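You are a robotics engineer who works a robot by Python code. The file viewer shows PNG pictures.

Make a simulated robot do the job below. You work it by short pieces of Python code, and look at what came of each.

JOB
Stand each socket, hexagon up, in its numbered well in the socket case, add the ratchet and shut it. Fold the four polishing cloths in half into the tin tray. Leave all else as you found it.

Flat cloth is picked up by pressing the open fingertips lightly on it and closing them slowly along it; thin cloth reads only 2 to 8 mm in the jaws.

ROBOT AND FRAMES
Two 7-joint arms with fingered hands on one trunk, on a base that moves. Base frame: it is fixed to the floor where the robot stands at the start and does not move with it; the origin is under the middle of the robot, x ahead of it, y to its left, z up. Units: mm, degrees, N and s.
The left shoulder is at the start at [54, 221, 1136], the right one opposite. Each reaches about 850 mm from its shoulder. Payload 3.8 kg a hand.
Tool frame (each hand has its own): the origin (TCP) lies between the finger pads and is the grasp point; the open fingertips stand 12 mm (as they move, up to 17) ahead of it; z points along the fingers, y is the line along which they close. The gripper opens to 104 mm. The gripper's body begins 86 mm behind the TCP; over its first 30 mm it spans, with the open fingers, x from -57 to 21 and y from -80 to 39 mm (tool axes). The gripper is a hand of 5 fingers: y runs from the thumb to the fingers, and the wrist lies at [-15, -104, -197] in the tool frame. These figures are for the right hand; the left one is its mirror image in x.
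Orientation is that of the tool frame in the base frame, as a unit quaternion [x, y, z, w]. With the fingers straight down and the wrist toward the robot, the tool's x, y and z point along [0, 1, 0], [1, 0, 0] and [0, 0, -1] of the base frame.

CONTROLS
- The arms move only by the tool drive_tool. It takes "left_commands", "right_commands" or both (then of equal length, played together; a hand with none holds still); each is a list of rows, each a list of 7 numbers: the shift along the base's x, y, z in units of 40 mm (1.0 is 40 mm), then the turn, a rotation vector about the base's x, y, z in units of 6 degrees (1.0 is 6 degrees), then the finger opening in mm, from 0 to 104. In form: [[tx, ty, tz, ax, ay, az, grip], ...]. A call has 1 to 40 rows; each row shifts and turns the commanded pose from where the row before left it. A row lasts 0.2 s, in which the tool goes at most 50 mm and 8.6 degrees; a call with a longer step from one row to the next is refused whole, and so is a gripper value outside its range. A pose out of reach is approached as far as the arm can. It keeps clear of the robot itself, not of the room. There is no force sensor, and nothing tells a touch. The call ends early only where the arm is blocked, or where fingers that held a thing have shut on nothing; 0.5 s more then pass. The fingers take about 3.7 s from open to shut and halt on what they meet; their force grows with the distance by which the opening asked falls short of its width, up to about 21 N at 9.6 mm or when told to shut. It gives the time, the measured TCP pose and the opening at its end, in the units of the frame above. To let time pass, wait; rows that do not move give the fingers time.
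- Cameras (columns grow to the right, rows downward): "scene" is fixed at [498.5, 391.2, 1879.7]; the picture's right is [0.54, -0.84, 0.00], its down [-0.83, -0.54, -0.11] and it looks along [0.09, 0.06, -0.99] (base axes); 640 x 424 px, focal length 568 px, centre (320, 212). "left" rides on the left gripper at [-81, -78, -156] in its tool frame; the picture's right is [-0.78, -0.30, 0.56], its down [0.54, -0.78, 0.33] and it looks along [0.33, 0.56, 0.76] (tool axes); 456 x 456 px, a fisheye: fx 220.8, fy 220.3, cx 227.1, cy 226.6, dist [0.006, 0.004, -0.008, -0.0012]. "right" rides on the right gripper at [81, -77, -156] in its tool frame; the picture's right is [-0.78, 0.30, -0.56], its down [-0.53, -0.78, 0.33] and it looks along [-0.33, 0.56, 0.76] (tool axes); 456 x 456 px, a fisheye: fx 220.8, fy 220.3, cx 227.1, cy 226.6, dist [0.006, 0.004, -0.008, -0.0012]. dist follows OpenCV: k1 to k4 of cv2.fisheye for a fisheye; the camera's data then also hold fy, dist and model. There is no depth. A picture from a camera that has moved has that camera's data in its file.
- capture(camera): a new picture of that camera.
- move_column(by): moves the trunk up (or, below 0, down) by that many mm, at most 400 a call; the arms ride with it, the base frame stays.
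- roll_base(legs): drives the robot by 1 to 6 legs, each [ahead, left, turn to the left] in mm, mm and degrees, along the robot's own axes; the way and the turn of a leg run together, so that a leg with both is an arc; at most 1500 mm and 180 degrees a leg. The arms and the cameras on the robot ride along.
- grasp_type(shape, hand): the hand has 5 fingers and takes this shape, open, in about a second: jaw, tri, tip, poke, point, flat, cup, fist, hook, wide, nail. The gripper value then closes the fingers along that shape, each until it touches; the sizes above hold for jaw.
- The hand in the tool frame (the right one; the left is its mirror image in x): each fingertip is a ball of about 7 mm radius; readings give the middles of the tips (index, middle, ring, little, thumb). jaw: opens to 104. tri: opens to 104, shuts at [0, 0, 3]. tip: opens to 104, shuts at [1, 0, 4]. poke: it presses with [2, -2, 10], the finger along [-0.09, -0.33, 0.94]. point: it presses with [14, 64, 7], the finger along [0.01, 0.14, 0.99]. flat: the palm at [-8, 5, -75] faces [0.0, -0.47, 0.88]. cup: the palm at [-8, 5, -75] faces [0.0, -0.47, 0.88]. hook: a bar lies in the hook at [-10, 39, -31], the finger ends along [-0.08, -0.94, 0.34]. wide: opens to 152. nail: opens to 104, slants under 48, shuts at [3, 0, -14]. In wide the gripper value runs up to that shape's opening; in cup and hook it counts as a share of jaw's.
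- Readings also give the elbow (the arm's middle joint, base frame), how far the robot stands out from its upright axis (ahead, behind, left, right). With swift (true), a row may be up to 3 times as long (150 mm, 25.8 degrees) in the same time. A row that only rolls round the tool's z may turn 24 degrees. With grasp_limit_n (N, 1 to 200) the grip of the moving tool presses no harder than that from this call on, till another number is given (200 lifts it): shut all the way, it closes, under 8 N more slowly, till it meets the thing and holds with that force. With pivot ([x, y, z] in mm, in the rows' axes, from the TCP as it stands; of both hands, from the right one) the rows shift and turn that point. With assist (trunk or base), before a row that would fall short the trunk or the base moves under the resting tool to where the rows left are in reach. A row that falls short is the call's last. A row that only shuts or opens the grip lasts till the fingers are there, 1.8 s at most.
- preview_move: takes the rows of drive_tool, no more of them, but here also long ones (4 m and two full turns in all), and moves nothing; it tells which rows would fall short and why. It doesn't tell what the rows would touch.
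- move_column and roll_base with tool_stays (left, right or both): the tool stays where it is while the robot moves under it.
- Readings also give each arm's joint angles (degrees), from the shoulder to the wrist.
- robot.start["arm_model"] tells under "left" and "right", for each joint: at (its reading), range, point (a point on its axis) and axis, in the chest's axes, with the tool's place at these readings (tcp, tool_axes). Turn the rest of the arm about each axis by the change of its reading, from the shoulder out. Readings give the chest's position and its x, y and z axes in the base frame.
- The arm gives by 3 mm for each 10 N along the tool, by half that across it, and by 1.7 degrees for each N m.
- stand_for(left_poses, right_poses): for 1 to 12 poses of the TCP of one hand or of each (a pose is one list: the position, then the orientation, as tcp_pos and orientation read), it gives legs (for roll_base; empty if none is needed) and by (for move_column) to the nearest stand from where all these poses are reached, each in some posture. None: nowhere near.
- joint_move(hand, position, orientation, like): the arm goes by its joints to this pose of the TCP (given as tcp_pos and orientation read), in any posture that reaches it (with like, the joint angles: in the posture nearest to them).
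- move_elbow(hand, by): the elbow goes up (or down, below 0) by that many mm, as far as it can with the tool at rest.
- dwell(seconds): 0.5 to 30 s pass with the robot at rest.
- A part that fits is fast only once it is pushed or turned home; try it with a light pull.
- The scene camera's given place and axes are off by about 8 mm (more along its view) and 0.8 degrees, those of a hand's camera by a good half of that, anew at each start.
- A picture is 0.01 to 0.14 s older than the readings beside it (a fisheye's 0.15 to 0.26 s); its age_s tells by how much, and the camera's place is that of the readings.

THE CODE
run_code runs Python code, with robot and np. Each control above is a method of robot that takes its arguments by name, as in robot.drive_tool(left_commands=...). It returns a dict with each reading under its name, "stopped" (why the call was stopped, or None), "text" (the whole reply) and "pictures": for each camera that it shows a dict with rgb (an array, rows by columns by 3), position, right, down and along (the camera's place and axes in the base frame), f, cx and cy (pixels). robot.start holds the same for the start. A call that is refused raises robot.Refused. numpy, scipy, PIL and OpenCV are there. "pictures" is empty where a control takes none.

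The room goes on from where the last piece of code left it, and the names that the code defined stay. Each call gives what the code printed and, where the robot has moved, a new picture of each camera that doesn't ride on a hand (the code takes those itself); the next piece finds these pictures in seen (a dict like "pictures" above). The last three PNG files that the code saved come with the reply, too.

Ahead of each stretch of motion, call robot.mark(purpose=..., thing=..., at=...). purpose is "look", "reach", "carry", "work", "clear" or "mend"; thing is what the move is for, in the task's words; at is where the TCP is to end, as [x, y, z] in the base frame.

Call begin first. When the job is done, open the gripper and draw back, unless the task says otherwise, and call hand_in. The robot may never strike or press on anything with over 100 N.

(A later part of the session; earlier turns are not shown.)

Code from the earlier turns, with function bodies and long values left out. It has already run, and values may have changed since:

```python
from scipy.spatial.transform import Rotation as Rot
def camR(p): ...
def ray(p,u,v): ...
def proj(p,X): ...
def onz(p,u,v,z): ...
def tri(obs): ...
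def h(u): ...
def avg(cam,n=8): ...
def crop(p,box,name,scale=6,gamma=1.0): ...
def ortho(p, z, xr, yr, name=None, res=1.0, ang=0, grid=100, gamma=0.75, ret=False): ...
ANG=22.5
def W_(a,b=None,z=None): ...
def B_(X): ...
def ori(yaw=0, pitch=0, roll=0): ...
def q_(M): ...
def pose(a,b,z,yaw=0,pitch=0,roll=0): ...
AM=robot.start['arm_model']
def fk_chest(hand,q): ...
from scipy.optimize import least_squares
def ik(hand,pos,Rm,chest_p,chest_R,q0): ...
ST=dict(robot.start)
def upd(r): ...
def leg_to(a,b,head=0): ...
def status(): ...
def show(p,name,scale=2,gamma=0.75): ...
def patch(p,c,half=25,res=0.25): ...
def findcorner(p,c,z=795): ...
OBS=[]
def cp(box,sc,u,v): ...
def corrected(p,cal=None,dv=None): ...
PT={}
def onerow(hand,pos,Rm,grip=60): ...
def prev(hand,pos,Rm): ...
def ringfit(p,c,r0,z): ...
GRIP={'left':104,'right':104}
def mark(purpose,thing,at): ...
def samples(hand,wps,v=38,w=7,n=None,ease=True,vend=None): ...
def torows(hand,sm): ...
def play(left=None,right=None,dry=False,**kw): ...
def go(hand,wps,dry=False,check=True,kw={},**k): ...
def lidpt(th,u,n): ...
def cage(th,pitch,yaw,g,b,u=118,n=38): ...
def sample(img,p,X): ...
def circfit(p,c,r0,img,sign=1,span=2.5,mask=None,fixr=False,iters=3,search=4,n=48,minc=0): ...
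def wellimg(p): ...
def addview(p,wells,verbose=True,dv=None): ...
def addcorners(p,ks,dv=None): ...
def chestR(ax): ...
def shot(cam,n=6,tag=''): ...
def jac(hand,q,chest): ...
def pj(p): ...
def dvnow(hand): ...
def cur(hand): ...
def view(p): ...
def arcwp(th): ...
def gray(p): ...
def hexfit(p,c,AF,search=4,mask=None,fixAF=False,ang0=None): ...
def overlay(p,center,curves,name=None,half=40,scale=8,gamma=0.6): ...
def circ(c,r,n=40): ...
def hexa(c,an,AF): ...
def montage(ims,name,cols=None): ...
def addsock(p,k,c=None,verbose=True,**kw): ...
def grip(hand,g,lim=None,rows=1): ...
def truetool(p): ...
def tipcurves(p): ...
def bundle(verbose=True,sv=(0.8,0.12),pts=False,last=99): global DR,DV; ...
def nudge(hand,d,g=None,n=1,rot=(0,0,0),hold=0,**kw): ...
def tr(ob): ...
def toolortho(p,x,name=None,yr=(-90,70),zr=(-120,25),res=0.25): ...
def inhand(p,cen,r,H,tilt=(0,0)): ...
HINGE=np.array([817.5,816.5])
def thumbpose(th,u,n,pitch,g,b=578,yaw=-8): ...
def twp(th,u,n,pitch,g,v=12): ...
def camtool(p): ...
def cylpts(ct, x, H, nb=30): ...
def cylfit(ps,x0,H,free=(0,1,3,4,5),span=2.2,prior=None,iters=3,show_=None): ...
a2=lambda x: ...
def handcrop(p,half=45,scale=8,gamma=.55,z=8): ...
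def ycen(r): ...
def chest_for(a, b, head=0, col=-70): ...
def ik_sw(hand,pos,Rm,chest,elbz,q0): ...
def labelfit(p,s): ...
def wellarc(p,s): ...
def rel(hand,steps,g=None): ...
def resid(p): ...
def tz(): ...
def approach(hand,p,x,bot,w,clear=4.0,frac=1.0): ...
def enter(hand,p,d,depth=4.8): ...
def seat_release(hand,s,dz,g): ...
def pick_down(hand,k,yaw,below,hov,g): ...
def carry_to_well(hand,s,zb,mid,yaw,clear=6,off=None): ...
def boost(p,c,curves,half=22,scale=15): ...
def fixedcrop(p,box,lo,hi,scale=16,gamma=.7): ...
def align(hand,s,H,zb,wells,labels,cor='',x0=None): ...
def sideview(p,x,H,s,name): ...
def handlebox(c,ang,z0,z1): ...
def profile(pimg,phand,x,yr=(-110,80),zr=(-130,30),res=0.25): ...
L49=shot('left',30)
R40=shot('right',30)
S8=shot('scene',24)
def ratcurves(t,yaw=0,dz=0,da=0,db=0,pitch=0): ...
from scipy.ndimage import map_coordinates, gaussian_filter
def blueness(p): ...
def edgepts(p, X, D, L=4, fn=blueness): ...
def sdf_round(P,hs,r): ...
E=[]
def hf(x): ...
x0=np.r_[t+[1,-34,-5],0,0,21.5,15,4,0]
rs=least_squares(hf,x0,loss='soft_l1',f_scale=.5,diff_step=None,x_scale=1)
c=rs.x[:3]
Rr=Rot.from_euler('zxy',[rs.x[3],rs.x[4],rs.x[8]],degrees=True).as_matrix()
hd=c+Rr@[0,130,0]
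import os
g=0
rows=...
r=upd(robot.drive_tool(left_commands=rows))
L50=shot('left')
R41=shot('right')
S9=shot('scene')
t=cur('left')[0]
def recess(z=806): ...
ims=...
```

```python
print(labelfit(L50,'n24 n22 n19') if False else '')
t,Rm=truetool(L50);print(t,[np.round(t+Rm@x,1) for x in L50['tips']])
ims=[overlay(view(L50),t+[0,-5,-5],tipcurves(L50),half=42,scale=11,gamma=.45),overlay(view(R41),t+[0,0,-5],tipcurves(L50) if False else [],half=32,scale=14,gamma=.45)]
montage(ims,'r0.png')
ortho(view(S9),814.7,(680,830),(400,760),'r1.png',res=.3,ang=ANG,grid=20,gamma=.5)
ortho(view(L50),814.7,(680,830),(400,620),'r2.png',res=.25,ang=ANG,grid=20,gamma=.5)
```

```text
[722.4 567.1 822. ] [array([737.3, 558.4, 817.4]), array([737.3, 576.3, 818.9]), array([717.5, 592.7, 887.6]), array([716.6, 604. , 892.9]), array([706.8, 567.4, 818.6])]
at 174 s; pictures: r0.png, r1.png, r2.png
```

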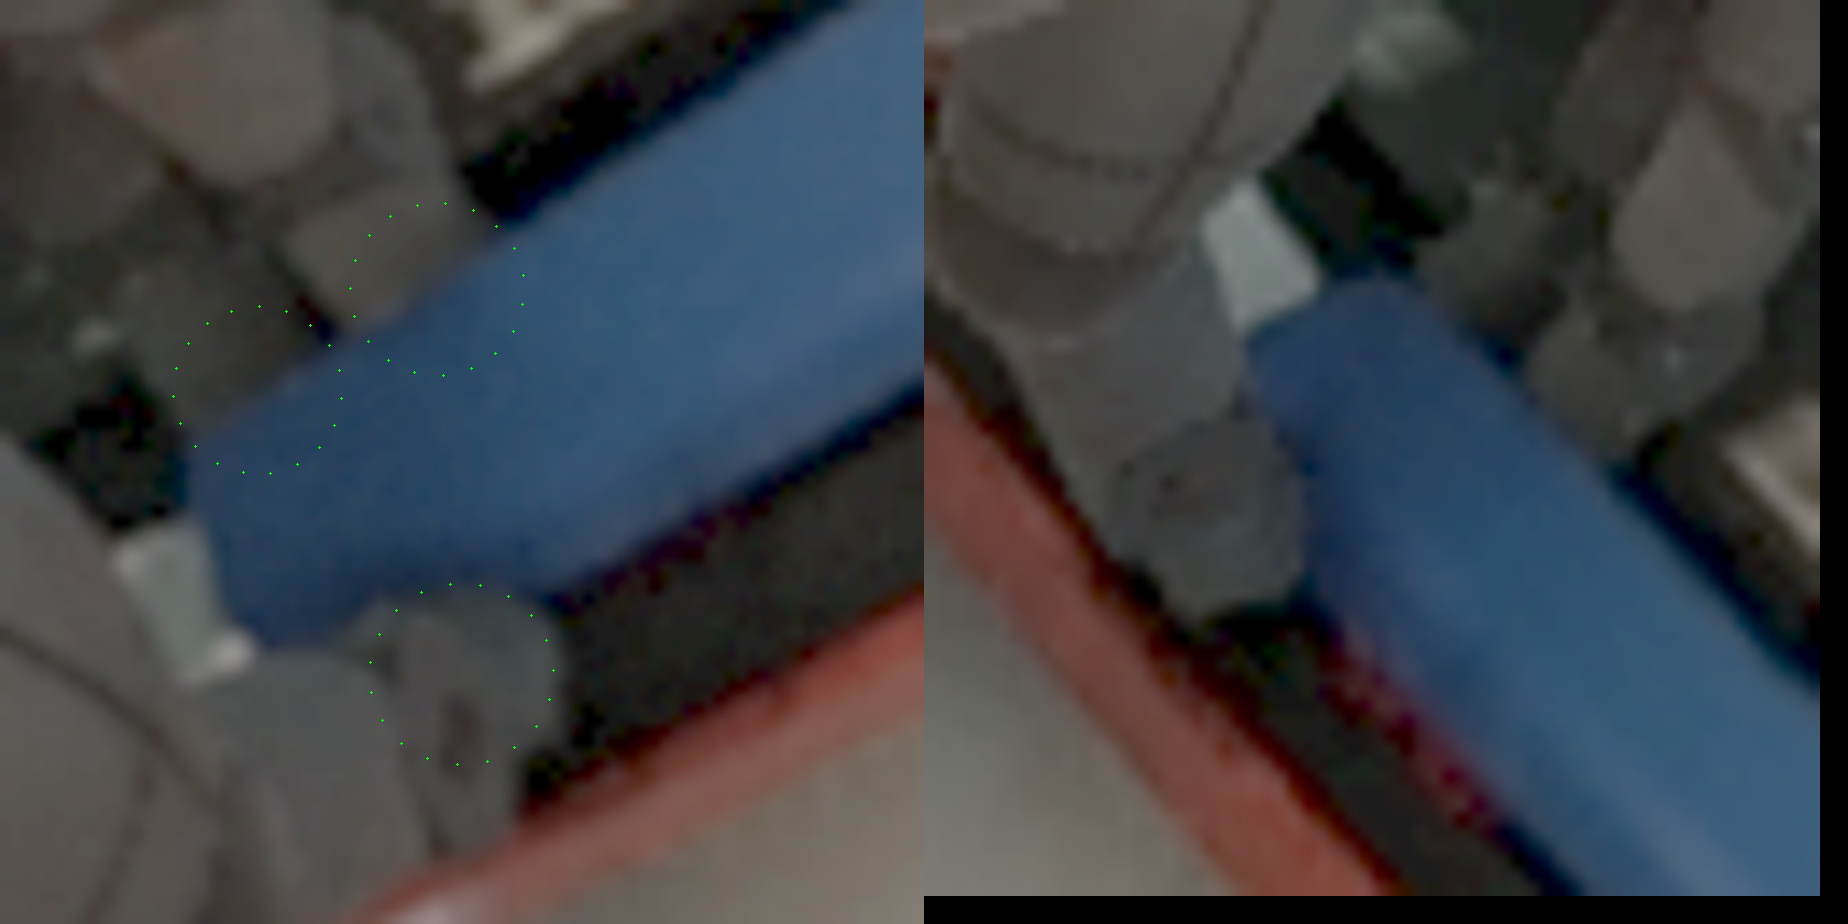

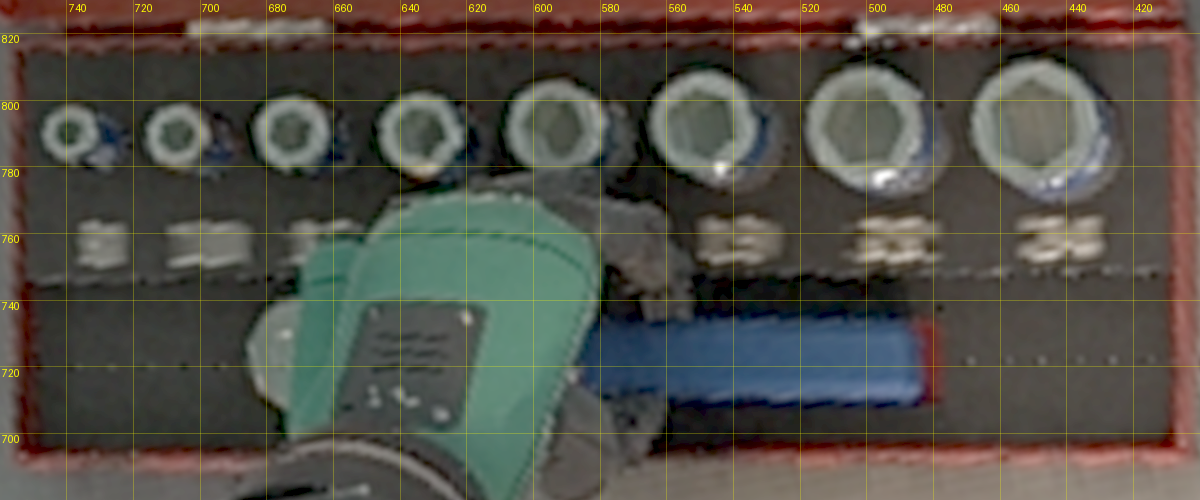

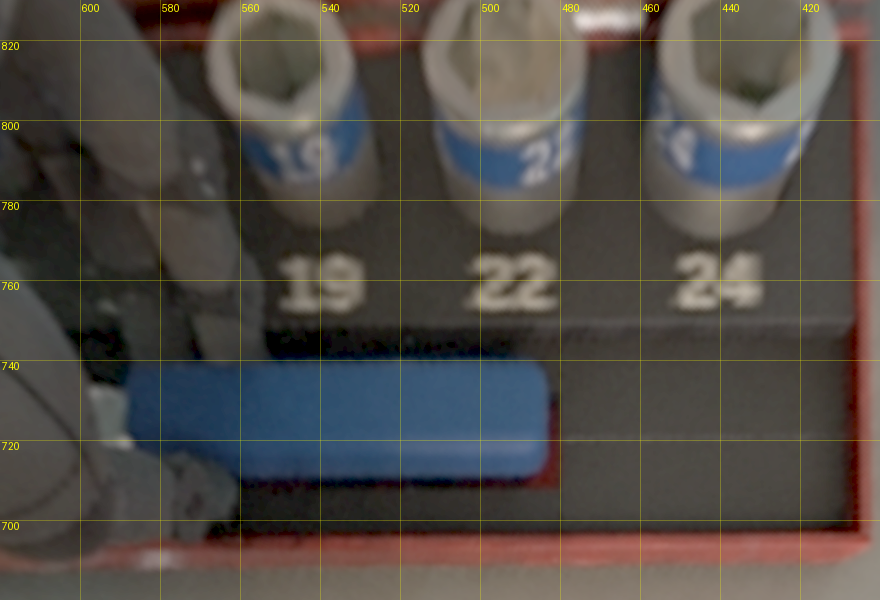

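```python
for p in(L50,R41,S9):
    for s in(17,19,22,24):
        try: print(p['cam'],s,labelfit(p,s))
        except Exception as e: print(e)
addcorners(L50,'p_fl o_fr');addcorners(R41,'p_fl p_fr g_fl o_fr g_fr')
OBS[:]=[x for x in OBS if x[0]!=S9['id']]
bundle(last=3)
t,Rm=truetool(L50);print(t)
def fitrat(ps,t):
    global E
    E=[]
    for p in ps:
        sc=p['cam']=='scene';ls=np.arange(-15,-76,-4.)
        X=[t+[11,l,2] for l in ls]+[t+[-9,l,-10] for l in ls]+[t+[s,-83,-4] for s in(-5,-2,1,4,7)]
        D=[np.array([1,0,0 if sc else .5])]*len(ls)+[np.array([-1,0,0 if sc else -.5])]*len(ls)+[np.array([0,-1.,0])]*5
        e=edgepts(p,X,D,L=3 if sc else 4,fn=lambda p:p['rgb'][...,2].astype(float));q=view(p)
        for u,v in e:
            o,d=ray(q,u,v);E.append((B_(o),B_(d),np.linalg.norm(t-B_(o))/q['f']))
    rs=least_squares(hf,np.r_[t+[1,-35,-3],0,0,21.5,15,4,0],loss='soft_l1',f_scale=.5);print(np.round(rs.x,2),np.sqrt((rs.fun**2).mean()))
    c=rs.x[:3];Rr=Rot.from_euler('zxy',[rs.x[3],rs.x[4],rs.x[8]],degrees=True).as_matrix()
    print('tail',c+Rr@[0,-48,0],'front',c+Rr@[0,48,0],'head',c+Rr@[0,130,0])
fitrat((L50,R41,S9),t)
fitrat((L49,R40,S8),truetool(L49)[0])
```

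```text
left 17 (array([0.2, 0.1, 0.6]), np.float64(13.9), 0.06)
left 19 (array([0.2, 0.2, 0.7]), np.float64(15.2), 0.04)
left 22 (array([0.2, 0.2, 0.9]), np.float64(17.2), 0.05)
left 24 (array([0.3, 0.2, 1. ]), np.float64(18.6), 0.06)
right 17 (array([0. , 0.1, 0.1]), np.float64(14.0), 0.12)
right 19 (array([ 0. , -0.1,  0.1]), np.float64(15.4), 0.12)
right 22 (array([0. , 0. , 0.2]), np.float64(17.3), 0.11)
right 24 (array([ 0.1, -0. ,  0.2]), np.float64(18.7), 0.11)
scene 17 (array([ 0.4, -0.4,  1.4]), np.float64(14.1), 0.26)
scene 19 (array([-0. , -0.4, -0.1]), np.float64(14.8), 0.42)
scene 22 (array([ 0.1, -0.2,  0.3]), np.float64(16.9), 0.31)
scene 24 (array([-0.3, -0.3, -1.2]), np.float64(17.2), 0.61)
scene [ 3.54  4.47  5.92  0.29 -0.74 -0.41] 
left [-2.15 -6.04  2.77 -0.07 -0.01 -0.26] [-0.08 -0.2  -0.17 -0.39 -0.54 -0.04  0.18]
right [-0.92 -4.31  2.25 -0.15  0.18 -0.38] [ 0.35  0.06  0.02  0.22  0.36 -0.14  0.17]
109 right rms 0.06 [-1.38  2.15  2.84  0.43 -0.11  0.11] res [-0.5   0.22  0.04  0.04 -0.01  0.01] []
111 left rms 0.07 [ 2.16  1.27 -2.16  0.36 -0.27  0.33] res [-0.17 -0.09 -0.69  0.05 -0.01 -0.01] []
112 right rms 0.07 [-0.83  1.99  2.5   0.42 -0.11  0.09] res [ 0.05  0.06 -0.3   0.02 -0.01 -0.01] []
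[722.2 567.  821.2]
[721.5 531.8 820.   -1.3  -3.5  22.   15.2   3.   -0.3] 0.259919356470351
tail [720.4 483.9 823. ] front [722.7 579.7 817.1] head [724.6 661.5 812. ]
[724.3 530.2 830.4   1.7   0.6  21.8  15.1   2.3  -0.4] 0.29361673938700034
tail [725.7 482.2 829.9] front [722.9 578.2 831. ] head [720.5 660.1 831.9]
at 174 s; pictures: none, as the robot has not moved
```

```python
h1=np.array([724.6,661.5,812.]);h2=np.array([721.5,661.5,820.])
ims=[overlay(view(p),h2,[(circ(h1+[0,0,z],17),'cyan') for z in(-7.5,7.5)]+[(circ(h2+[0,0,z],17),'red') for z in(-7.5,7.5)],half=25,scale=12,gamma=.5) for p in(L50,S9)]
montage(ims,'head2.png')
ims=[overlay(view(p),np.array([722,490,820.]),ratcurves(t,dz=3),half=25,scale=12,gamma=.5) for p in(L50,R41,S9)]
montage(ims,'head3.png')
ims=[handcrop(p,half=130,scale=3) for p in(L49,L50)]
montage(ims,'head4.png')
```

```text
at 174 s; pictures: head2.png, head3.png, head4.png
```

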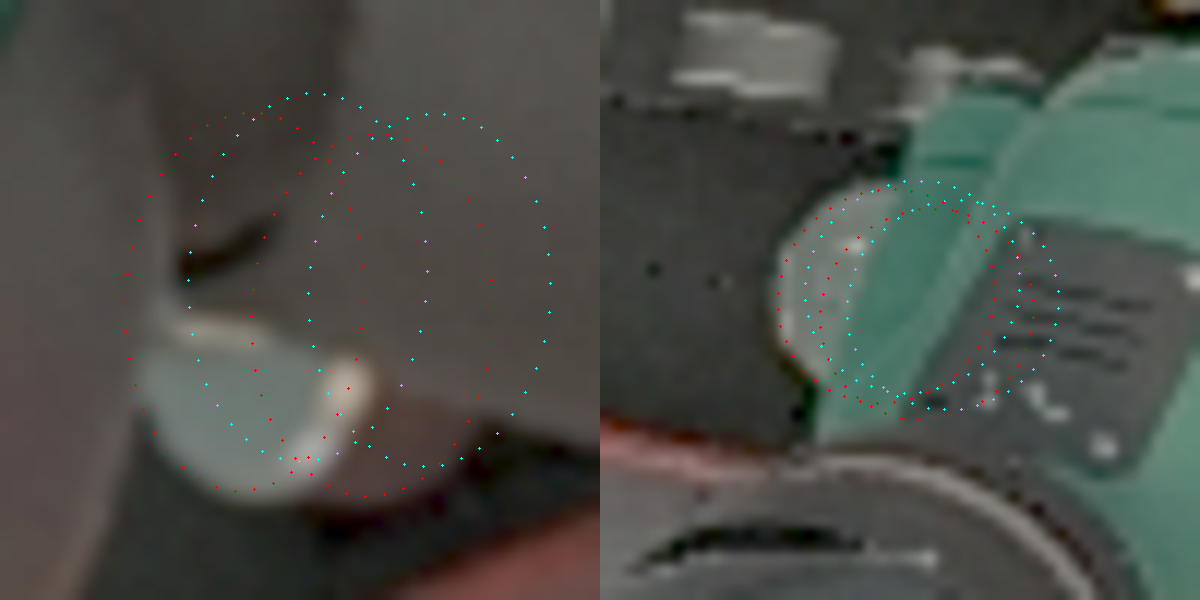

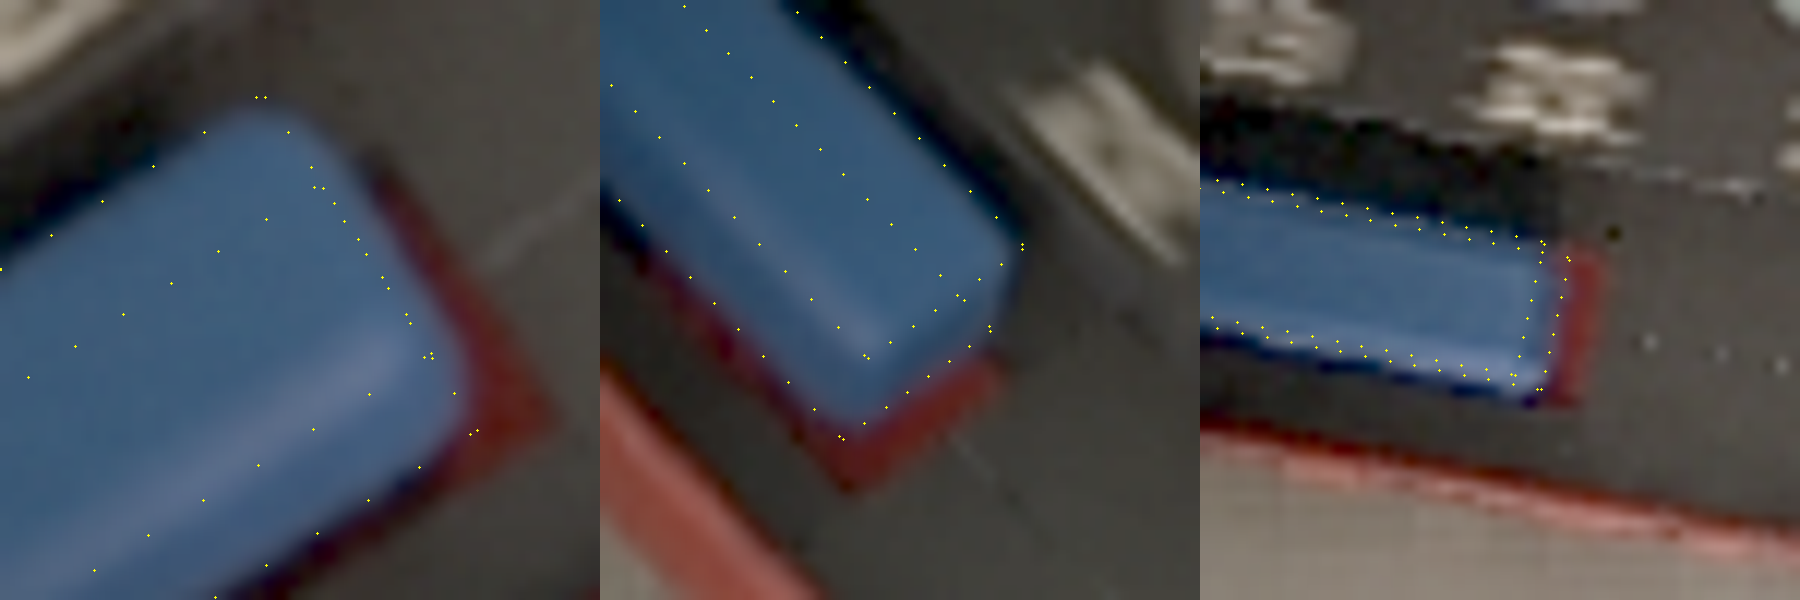

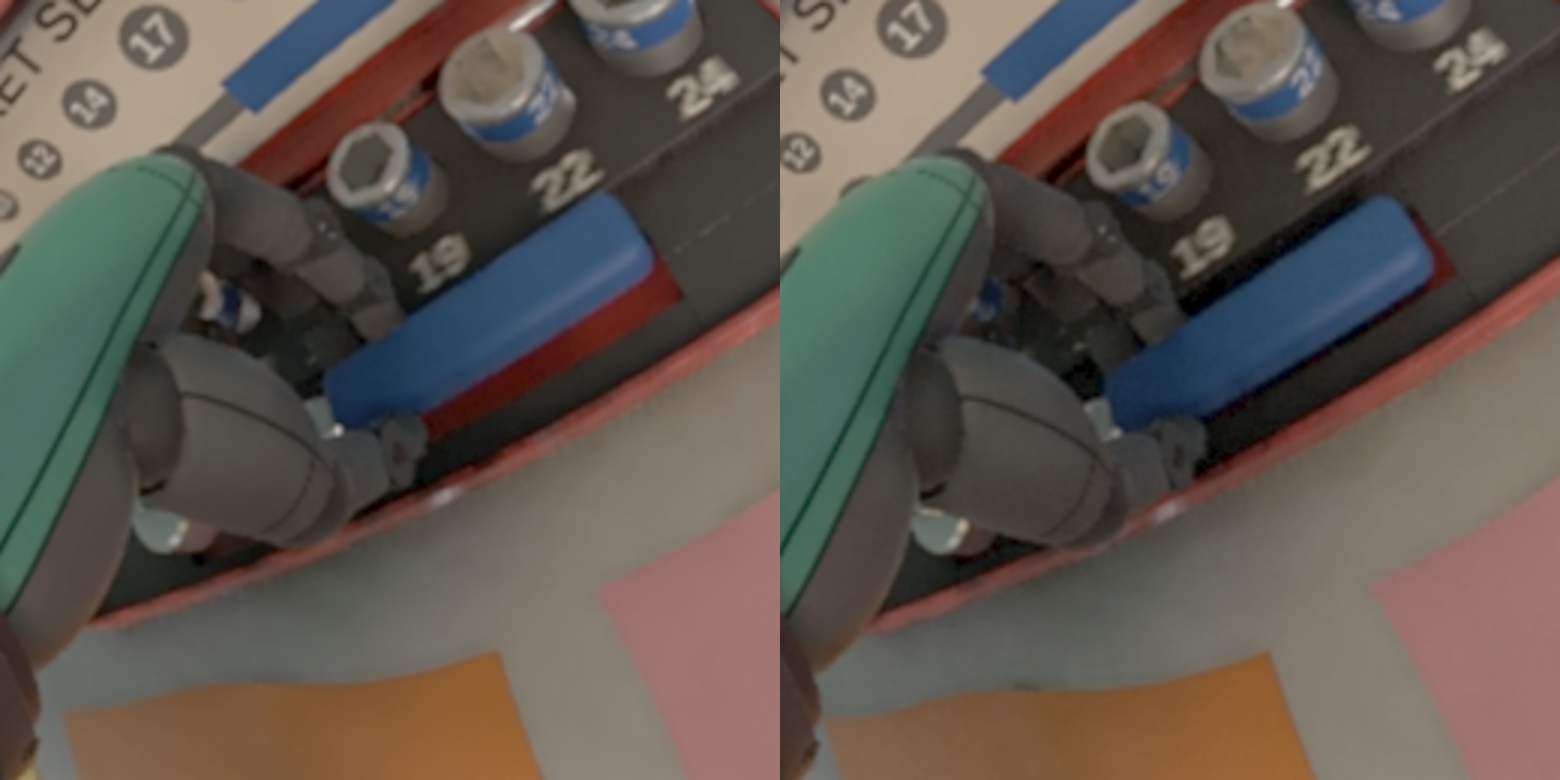

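```python
print(robot.preview_move(left_commands=[[0,0,0,0,0,0,0]])['text']);print(r['text'])
```

```text
every row is in reach
left fingertips at the last pose, as now bent (base frame): [[466.0, 796.0, 813.0], [459.0, 813.0, 813.0], [435.0, 820.0, 883.0], [430.0, 831.0, 888.0], [433.0, 793.0, 814.0]]
time: 174.3
left_tcp_pos: [448.7, 798.2, 823.4]
left_orientation: [0.564, 0.826, 0.004, 0.004]
left_grip_width: 16.5
left_shape: tri
left_fingertips: [[-8.5, 15.0, 4.8], [9.4, 14.8, 3.4], [25.7, -4.2, -65.6], [37.0, -5.2, -70.9], [0.1, -15.6, 3.2]]
left_joint angles: [96.4, 37.8, -86.3, 101.6, 49.2, -73.7, 67.7]
left_elbow: [77.9, 968.1, 1022.1]
right_tcp_pos: [498.5, 572.2, 887.0]
right_orientation: [0.464, 0.886, -0.002, 0.003]
right_grip_width: 34.0
right_shape: tri
right_fingertips: [[8.8, 23.8, 4.3], [-7.9, 24.1, 4.5], [-24.9, -6.7, -57.0], [-36.9, -8.7, -61.1], [-0.2, -24.7, 3.1]]
right_joint angles: [112.3, 55.8, -93.9, 113.8, -113.3, 65.9, -128.6]
right_elbow: [336.0, 184.0, 1079.0]
left joints allow a turn about the tool's z of: [140.0, -120.0]
trunk travel left (down, up): [-145.0, 312.0]
robot x, y, heading: [-84.5, 494.8, 22.3]
stands out: [660.0, 360.0, 440.0, 510.0]
chest position: [-42.6, 510.1, 1065.4]
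chest axes: [[0.8951, 0.3688, -0.2506], [-0.3809, 0.9246, 0.0002], [0.2318, 0.0953, 0.9681]]
at 174 s; pictures: scene
```

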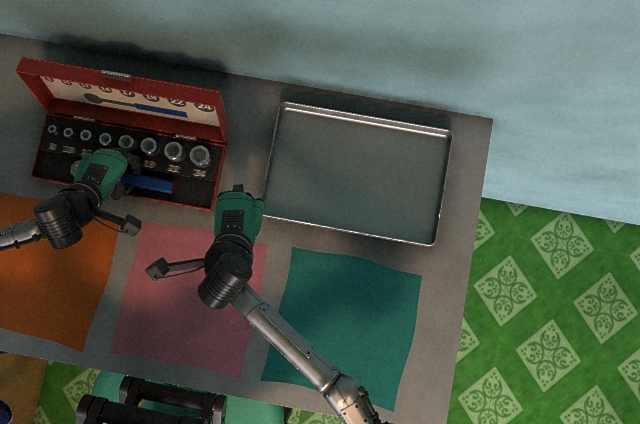

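```python
mark('clear','ratchet',[722.5,567,822])
rows=[[*[float(x) for x in W_(np.array([0.8,0,5.]))/40],0,0,0,0],[0,0,0,0,0,0,24]]
r=upd(robot.drive_tool(left_commands=rows));GRIP['left']=24;status()
L51=shot('left');R42=shot('right');S10=shot('scene')
t=cur('left')[0]
ims=[overlay(view(L51),t+[0,-5,-5],[],half=110,scale=4),overlay(view(R42),t+[0,0,-5],[],half=70,scale=6),overlay(view(S10),t+[0,0,-5],[],half=70,scale=6)]
for i,im in enumerate(ims): im.save('s%d.png'%i)
```

```text
t 175.8 base [111.3 489.5] -0.2 chest [ 156.4  487.7 1065.1] bow 14.6
left [720.  565.4 823.6] yaw/pitch/roll [-1.1  0.6  0.1] grip 25.5 tri q [ 96.5  37.7 -86.2 101.6  49.1 -74.   67.6] elb [ 443.   863.3 1022. ]
right [679.9 338.  886.9] yaw/pitch/roll [12.2 -0.  -0.4] grip 34.0 tri q [ 112.4   55.9  -93.9  113.8 -113.2   65.9 -128.6] elb [ 380.8   41.4 1079. ]
at 176 s; pictures: scene, s0.png, s1.png, s2.png
```

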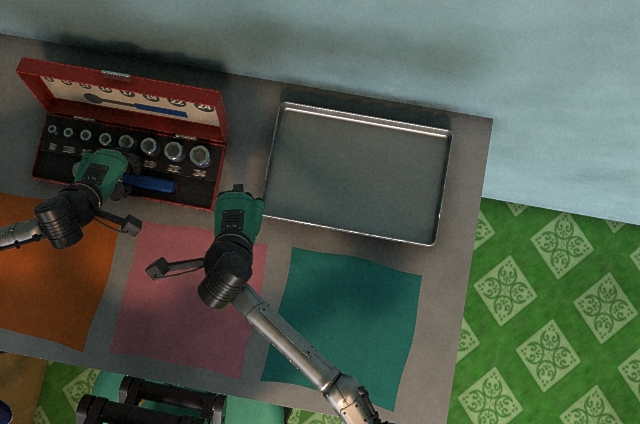

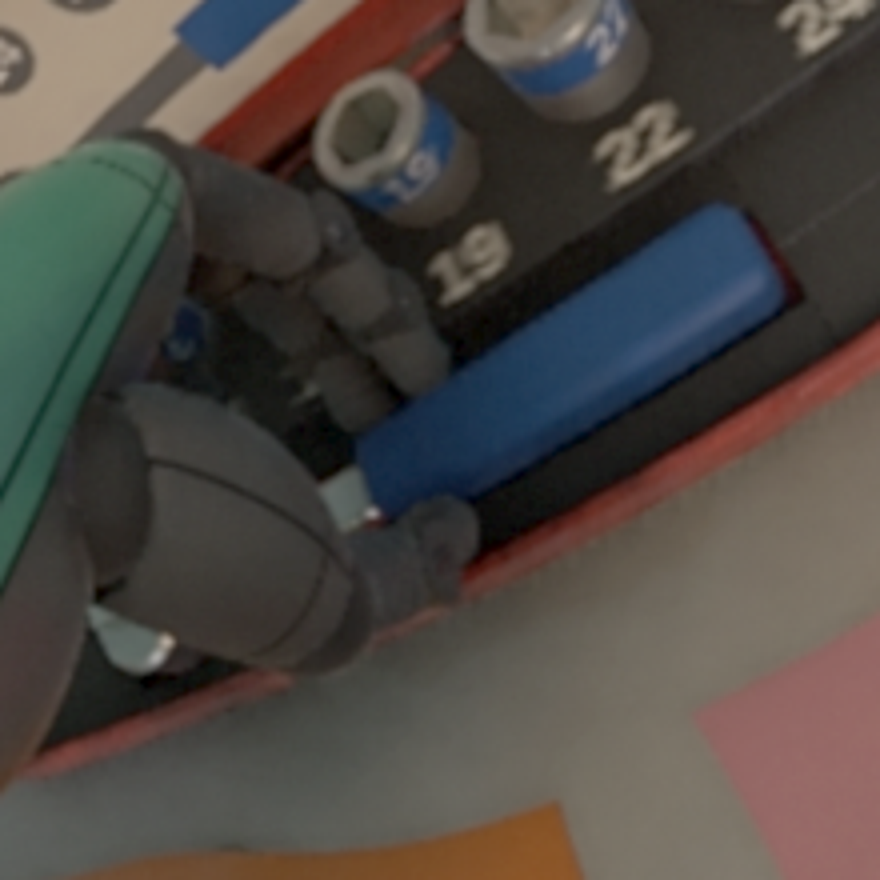

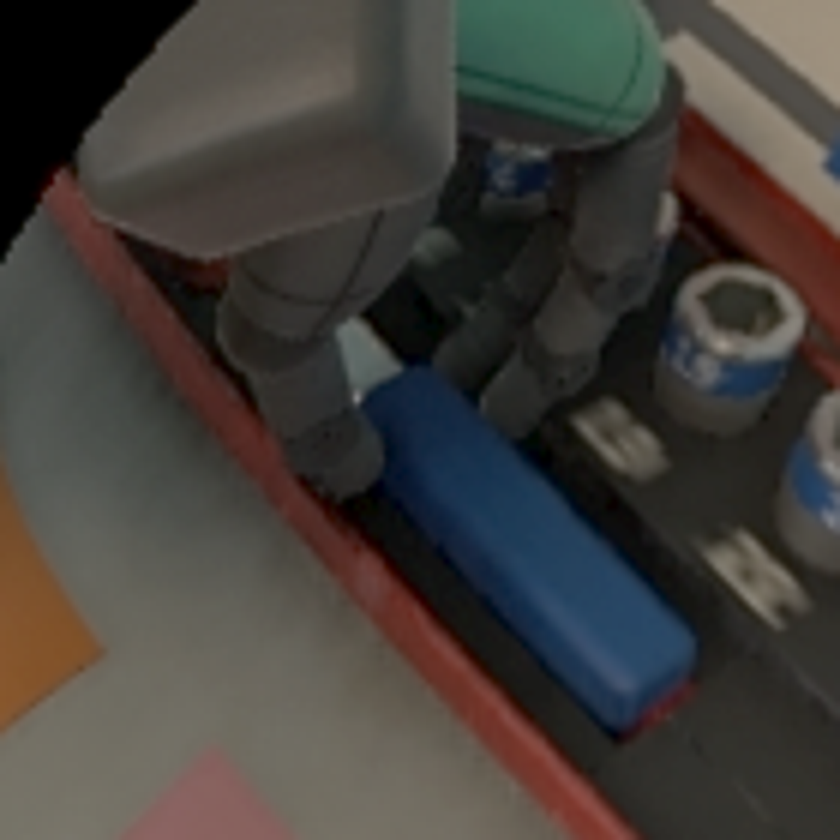

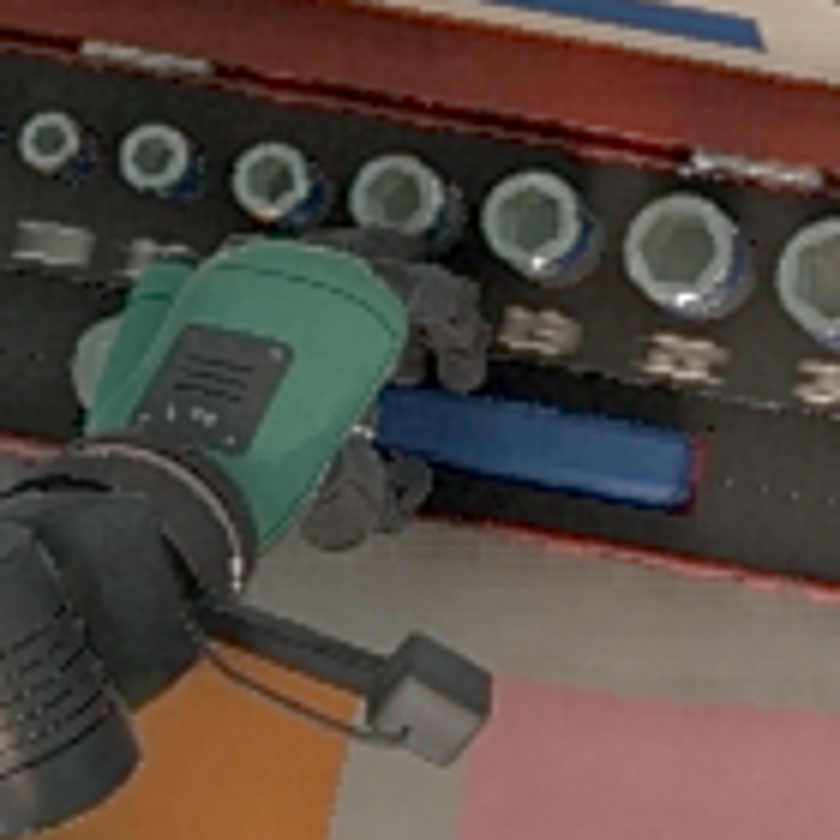

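```python
print(HINGE)
HINGE=np.array([818.5,814.3])
def lidcurves(th):
    out=[];sk=lambda b:-0.012*(b-580)
    def P(u,n,b): a,z=lidpt(th,u,n);return [a+sk(b),b,z]
    for n in(21.5,25.5):
        out+=[P(143.5,n,b) for b in np.arange(554,603.1,3.5)]
        for b in(554,603): out+=[P(u,n,b) for u in np.arange(128,143.6,3)]
    o2=[]
    for n in(0,33): o2+=[P(128,n,b) for b in np.arange(404,756,8)]
    return [(np.array(out),'yellow'),(np.array(o2),'cyan')]
a,z=lidpt(105,135,20)
ims=[overlay(view(p),[a,578,z],lidcurves(105),half=30,scale=10,gamma=.6) for p in(L49,R41,S9)]
montage(ims,'tab.png')
```

```text
[817.5 816.5]
at 176 s; pictures: tab.png
```

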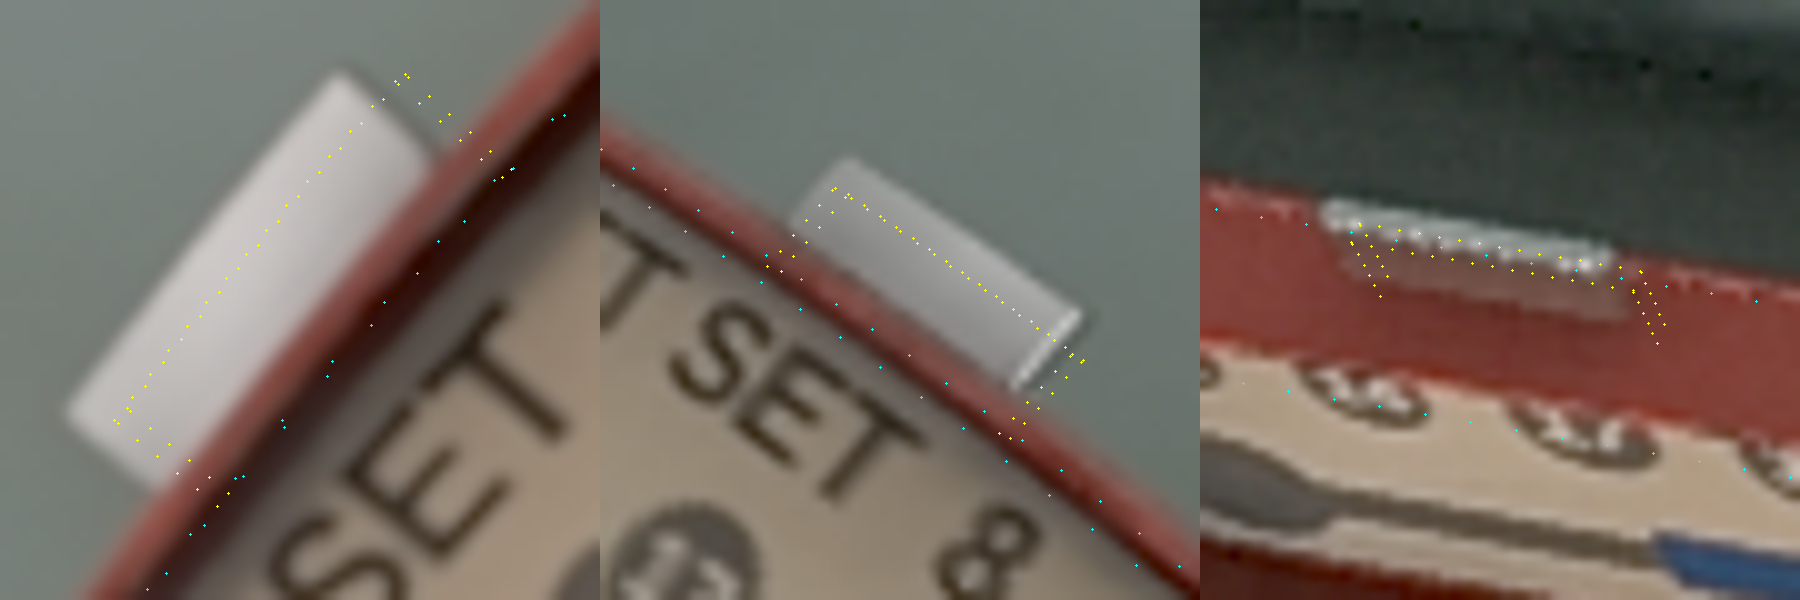

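```python
def ouv(p,center,half,scale,x,y):
    q=view(p);u,v=np.round(proj(q,W_(center))).astype(int);return (q,u-half+x/scale-.5,v-half+y/scale-.5)
c0=[a,578,z]
print('tab r',tr([ouv(L49,c0,30,10,338,71),ouv(R41,c0,30,10,474,308),ouv(S9,c0,30,10,410,270)]))
print('tab l',tr([ouv(L49,c0,30,10,66,412),ouv(R41,c0,30,10,246,156),ouv(S9,c0,30,10,123,224)]))
cs=[[857,405,941],[853,755,942],[820,404,815],[693,403,812]]
ims=[overlay(view(p),c,[(np.array([c]),'yellow')],half=16,scale=12,gamma=.5) for p in(L49,R41,S9) for c in cs]
montage(ims,'lidc.png',cols=4)
```

```text
tab r (array([877.6, 557.3, 952.7]), [0.3, 1.2, 0.9])
tab l (array([877.1, 605.8, 952.4]), [0.0, 0.4, 0.4])
at 176 s; pictures: lidc.png
```

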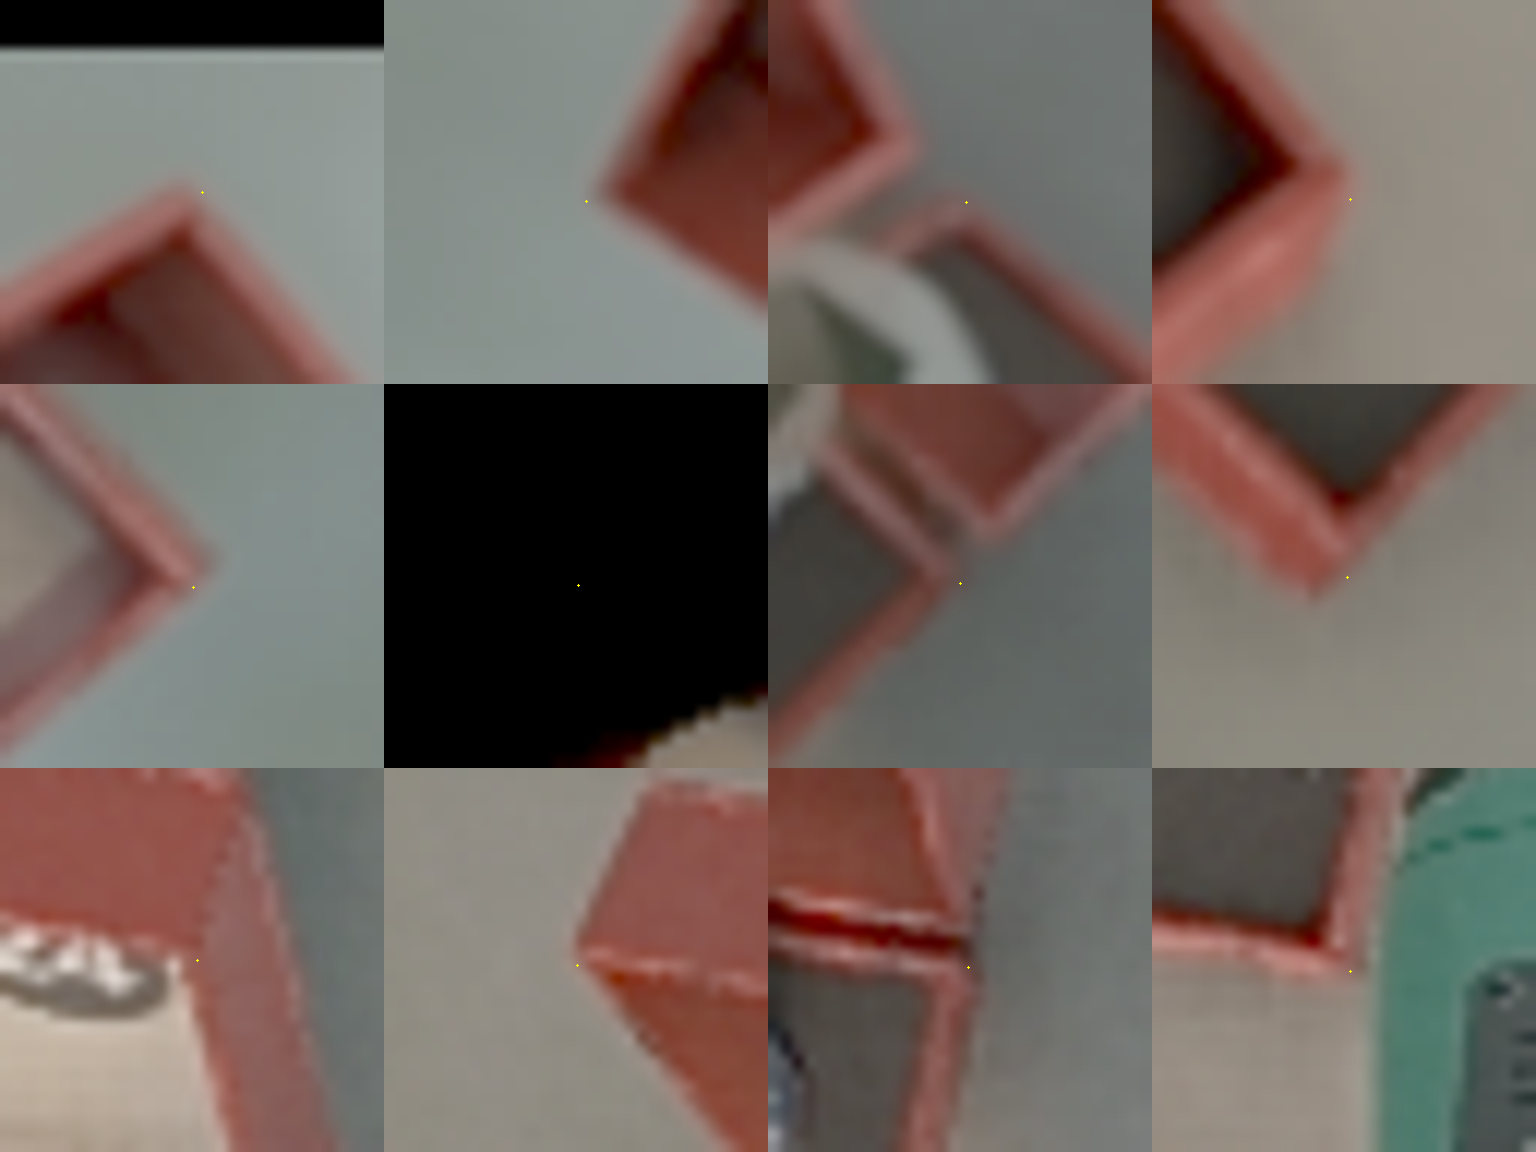

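```python
def T3(c,pts): return tr([ouv(p,c,16,12,x,y) for p,x,y in pts])
print('lid top r',T3(cs[0],[(L49,187,178),(R41,195,192),(S9,190,188)]))
print('lid top l',T3(cs[1],[(L49,210,190),(S9,192,177)]))
print('lid bottom r',T3(cs[2],[(L49,158,152),(R41,222,163)]))
print('case br',T3(cs[2],[(L49,190,192),(R41,186,186),(S9,205,205)]))
print('case fr',T3(cs[3],[(L49,197,165),(R41,190,178),(S9,197,203)]))
print({k:PT[k] for k in('c_fr','c_br','c_fl','w24','w8')})
```

```text
lid top r (array([856.9, 405.6, 942.4]), [0.4, 0.4, 0.2])
lid top l (array([856.2, 756.6, 941.1]), [0.0, 0.0])
lid bottom r (array([823.1, 404.8, 819.9]), [0.0, 0.0])
case br (array([819.6, 404.4, 816.2]), [0.6, 1.4, 1.6])
case fr (array([693.2, 403.4, 814.7]), [1.1, 1.2, 0.7])
{'c_fr': array([693.4, 402.5, 812.1]), 'c_br': array([820.9, 404. , 812.1]), 'c_fl': array([690.1, 755. , 812.1]), 'w24': array([788.3, 441.2, 814.7]), 'w8': array([786.2, 730. , 814.7])}
at 176 s; pictures: none, as the robot has not moved
```

```python
HINGE=np.array([821.6,816.0])
def fwp(th,u,n,pitch,g,v=12,b=581,yaw=-6):
    Rm=ori(yaw,pitch);a,z=lidpt(th,u,n)
    return (np.array([a,b,z])-B_(Rm@np.array([0,g/2+7,4.2])),Rm,g,v)
def twp(th,u,n,pitch,g,v=12,b=581,yaw=-6):
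    p,Rm=thumbpose(th,u,n,pitch,g,b=b,yaw=yaw);return (p,Rm,g,v)
def inlid(th,X):
    t=np.radians(th);d=np.array([X[0],X[2]])-HINGE;return np.round([d@[-np.cos(t),np.sin(t)],d@[np.sin(t),np.cos(t)]],1)
print(AM['left']['range'],AM['right']['range'])
ch=(np.array(ST['chest position']),chestR(ST['chest axes']));qL=np.array(ST['left_joint angles']);qR=np.array(ST['right_joint angles'])
close=[(105.4,fwp(105.4,140.5,34,0,28)),(102,fwp(102,140.5,29.5,0,23)),(95,fwp(95,141,29.5,2,17)),(85,fwp(85,141,29.5,9,12)),(75,fwp(75,141,29.5,18,12)),
 (65,twp(65,139.5,8,28,12)),(55,twp(55,139.5,11.5,37,12)),(45,twp(45,139.5,11.5,45,12)),(35,twp(35,139.5,11.5,49,17)),(25,twp(25,139.5,11.5,50,22)),(15,twp(15,139.5,11.5,50,27,9)),(7,twp(7,139.5,11.5,50,33,7)),(0,twp(0,139.5,11.5,50,38,5)),(0,twp(0,141,7,50,38,6))]
for th,w in close:
    p,Rm,g,_=w
    print(th,p,'thumb',inlid(th,p+B_(Rm@[0,-g/2-7.5,2.9])),'fing',inlid(th,p+B_(Rm@[0,g/2+7,4.2])),[x if i else np.round(x) for i,x in enumerate(ik_sw('left',p,Rm,ch,1030,qL))])
p0=close[0][1][0];R0=close[0][1][1]
c=cur('left')[0]
app=[(c+[0,0,30],None,25,20),([760,572,940],ori(-4,0),30),([825,579,977],R0,30),(p0+[0,0,20],R0,30,25),(p0,R0,30,10)]
go('left',app,dry=True)
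go('left',app+[w for _,w in close[1:6]],dry=True)
```

```text
[[-66.0, 170.0], [-23.0, 147.0], [-147.0, 147.0], [2.0, 144.0], [-164.0, 164.0], [-115.0, 115.0], [-172.0, 172.0]] [[-66.0, 170.0], [-23.0, 147.0], [-147.0, 147.0], [2.0, 144.0], [-164.0, 164.0], [-115.0, 115.0], [-172.0, 172.0]]
105.4 [870.8 583.2 946.6] thumb [130.5  -7.1] fing [140.5  34. ] [array([ 96.,  10., -47.,  49.,  40., -79.,  21.]), 0.0, 33, 2, array([ 486.4,  735.3, 1030. ])]
102 [861.3 582.9 951.5] thumb [134.   -7.2] fing [140.5  29.5] [array([ 96.,  12., -50.,  54.,  43., -80.,  24.]), 0.0, 35, 6, array([ 485. ,  747.7, 1030. ])]
95 [847.7 582.6 957.5] thumb [138.5  -1.8] fing [141.   29.5] [array([ 96.,  18., -55.,  63.,  47., -80.,  29.]), 0.0, 35, 6, array([ 480.3,  773.7, 1030. ])]
85 [825.3 582.4 961.1] thumb [140.4   3.1] fing [141.   29.5] [array([ 96.,  28., -64.,  80.,  48., -75.,  40.]), 0.0, 40, 6, array([ 464.9,  821.5, 1030. ])]
75 [800.  582.4 959.8] thumb [140.9   3.1] fing [141.   29.5] [array([ 96.,  37., -70.,  96.,  42., -70.,  53.]), 0.0, 45, 6, array([ 443.7,  862.7, 1030. ])]
65 [780.5 579.9 954.5] thumb [139.3   8. ] fing [139.4  34.4] [array([ 97.,  44., -77., 108.,  30., -65.,  66.]), 0.0, 36, 4, array([ 424.8,  889.7, 1030. ])]
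55 [760.1 580.  947.1] thumb [139.3  11.5] fing [139.   37.9] [array([ 97.,  49., -84., 117.,  15., -64.,  79.]), 0.0, 27, 4, array([ 408.9,  908.2, 1030. ])]
45 [738.7 580.2 934.2] thumb [139.3  11.5] fing [138.1  37.9] [array([ 98.,  52., -93., 123.,  -1., -65.,  91.]), 0.0, 21, 4, array([ 398.6,  918.7, 1030. ])]
35 [722.3 580.1 919.3] thumb [139.3  11.5] fing [134.8  42.6] [array([  99.,   52., -100.,  126.,  -11.,  -69.,   99.]), 0.0, 18, 4, array([ 395.6,  921.5, 1030. ])]
25 [709.8 580.  901.3] thumb [139.3  11.4] fing [128.7  46.3] [array([ 100.,   52., -105.,  127.,  -16.,  -71.,  103.]), 0.0, 17, 4, array([ 396. ,  921.2, 1030. ])]
15 [701.2 579.8 881. ] thumb [139.3  11.4] fing [120.7  48.4] [array([ 100.,   51., -110.,  127.,  -19.,  -73.,  106.]), 0.0, 17, 4, array([ 398.9,  918.4, 1030. ])]
7 [697.8 579.6 864.5] thumb [139.3  11.4] fing [112.5  50.5] [array([ 101.,   50., -114.,  126.,  -21.,  -74.,  109.]), 0.0, 18, 4, array([ 403.1,  914.2, 1030. ])]
0 [697.  579.4 849.5] thumb [139.3  11.4] fing [104.8  50.8] [array([ 101.,   48., -117.,  125.,  -23.,  -75.,  112.]), 0.0, 19, 4, array([ 408.1,  909.1, 1030. ])]
0 [695.5 579.4 845. ] thumb [140.8   6.9] fing [106.3  46.3] [array([ 101.,   48., -118.,  125.,  -23.,  -76.,  113.]), 0.0, 19, 4, array([ 409.4,  907.7, 1030. ])]
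12 rows: ['every row is in reach']
20 rows: ['every row is in reach']
at 176 s; pictures: scene
```

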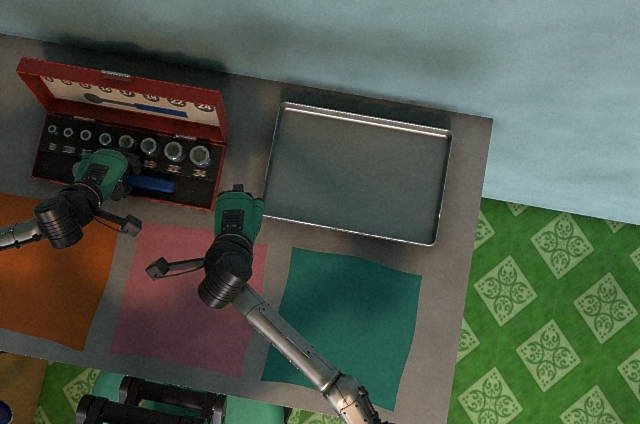

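```python
close[0]=(105.4,fwp(105.4,141,34,0,34));close[1]=(102,fwp(102,141,29.5,0,28));close[2]=(95,fwp(95,141,29.5,2,20))
p0=close[0][1][0];R0=close[0][1][1]
app=[(c+[0.5,0,28],None,25,20),([760,572,940],ori(-4,0),34),([825,579,977],R0,34),(p0+[0,0,22],R0,34,25),(p0,R0,34,10)]
mark('reach','socket case lid',p0)
go('left',app);status();print(cur('left')[0],p0)
L52=shot('left');R43=shot('right');S11=shot('scene')
show(L52,'t0.png');show(R43,'t1.png')
montage([overlay(view(S11),[760,580,810],[],half=105,scale=5)],'t2.png')
```

```text
12 rows: ['every row is in reach']
["left joints allow a turn about the tool's z of: [40.0, -50.0]"]
t 178.7 base [111.3 489.5] -0.2 chest [ 156.7  487.9 1065.4] bow 14.6
left [865.8 582.8 947.4] yaw/pitch/roll [-6.5 -0.2 -0.1] grip 32.5 tri q [108.3  17.2 -78.8  51.7  67.8 -69.3  29.3] elb [ 482.3  766.9 1080.2]
right [680.4 338.1 886.6] yaw/pitch/roll [12.2 -0.  -0.4] grip 34.0 tri q [ 112.3   55.8  -93.9  113.8 -113.2   65.9 -128.6] elb [ 380.8   41.4 1079. ]
[867.3 585.1 945.4] [868.  583.5 947.1]
at 179 s; pictures: scene, t0.png, t1.png, t2.png
```

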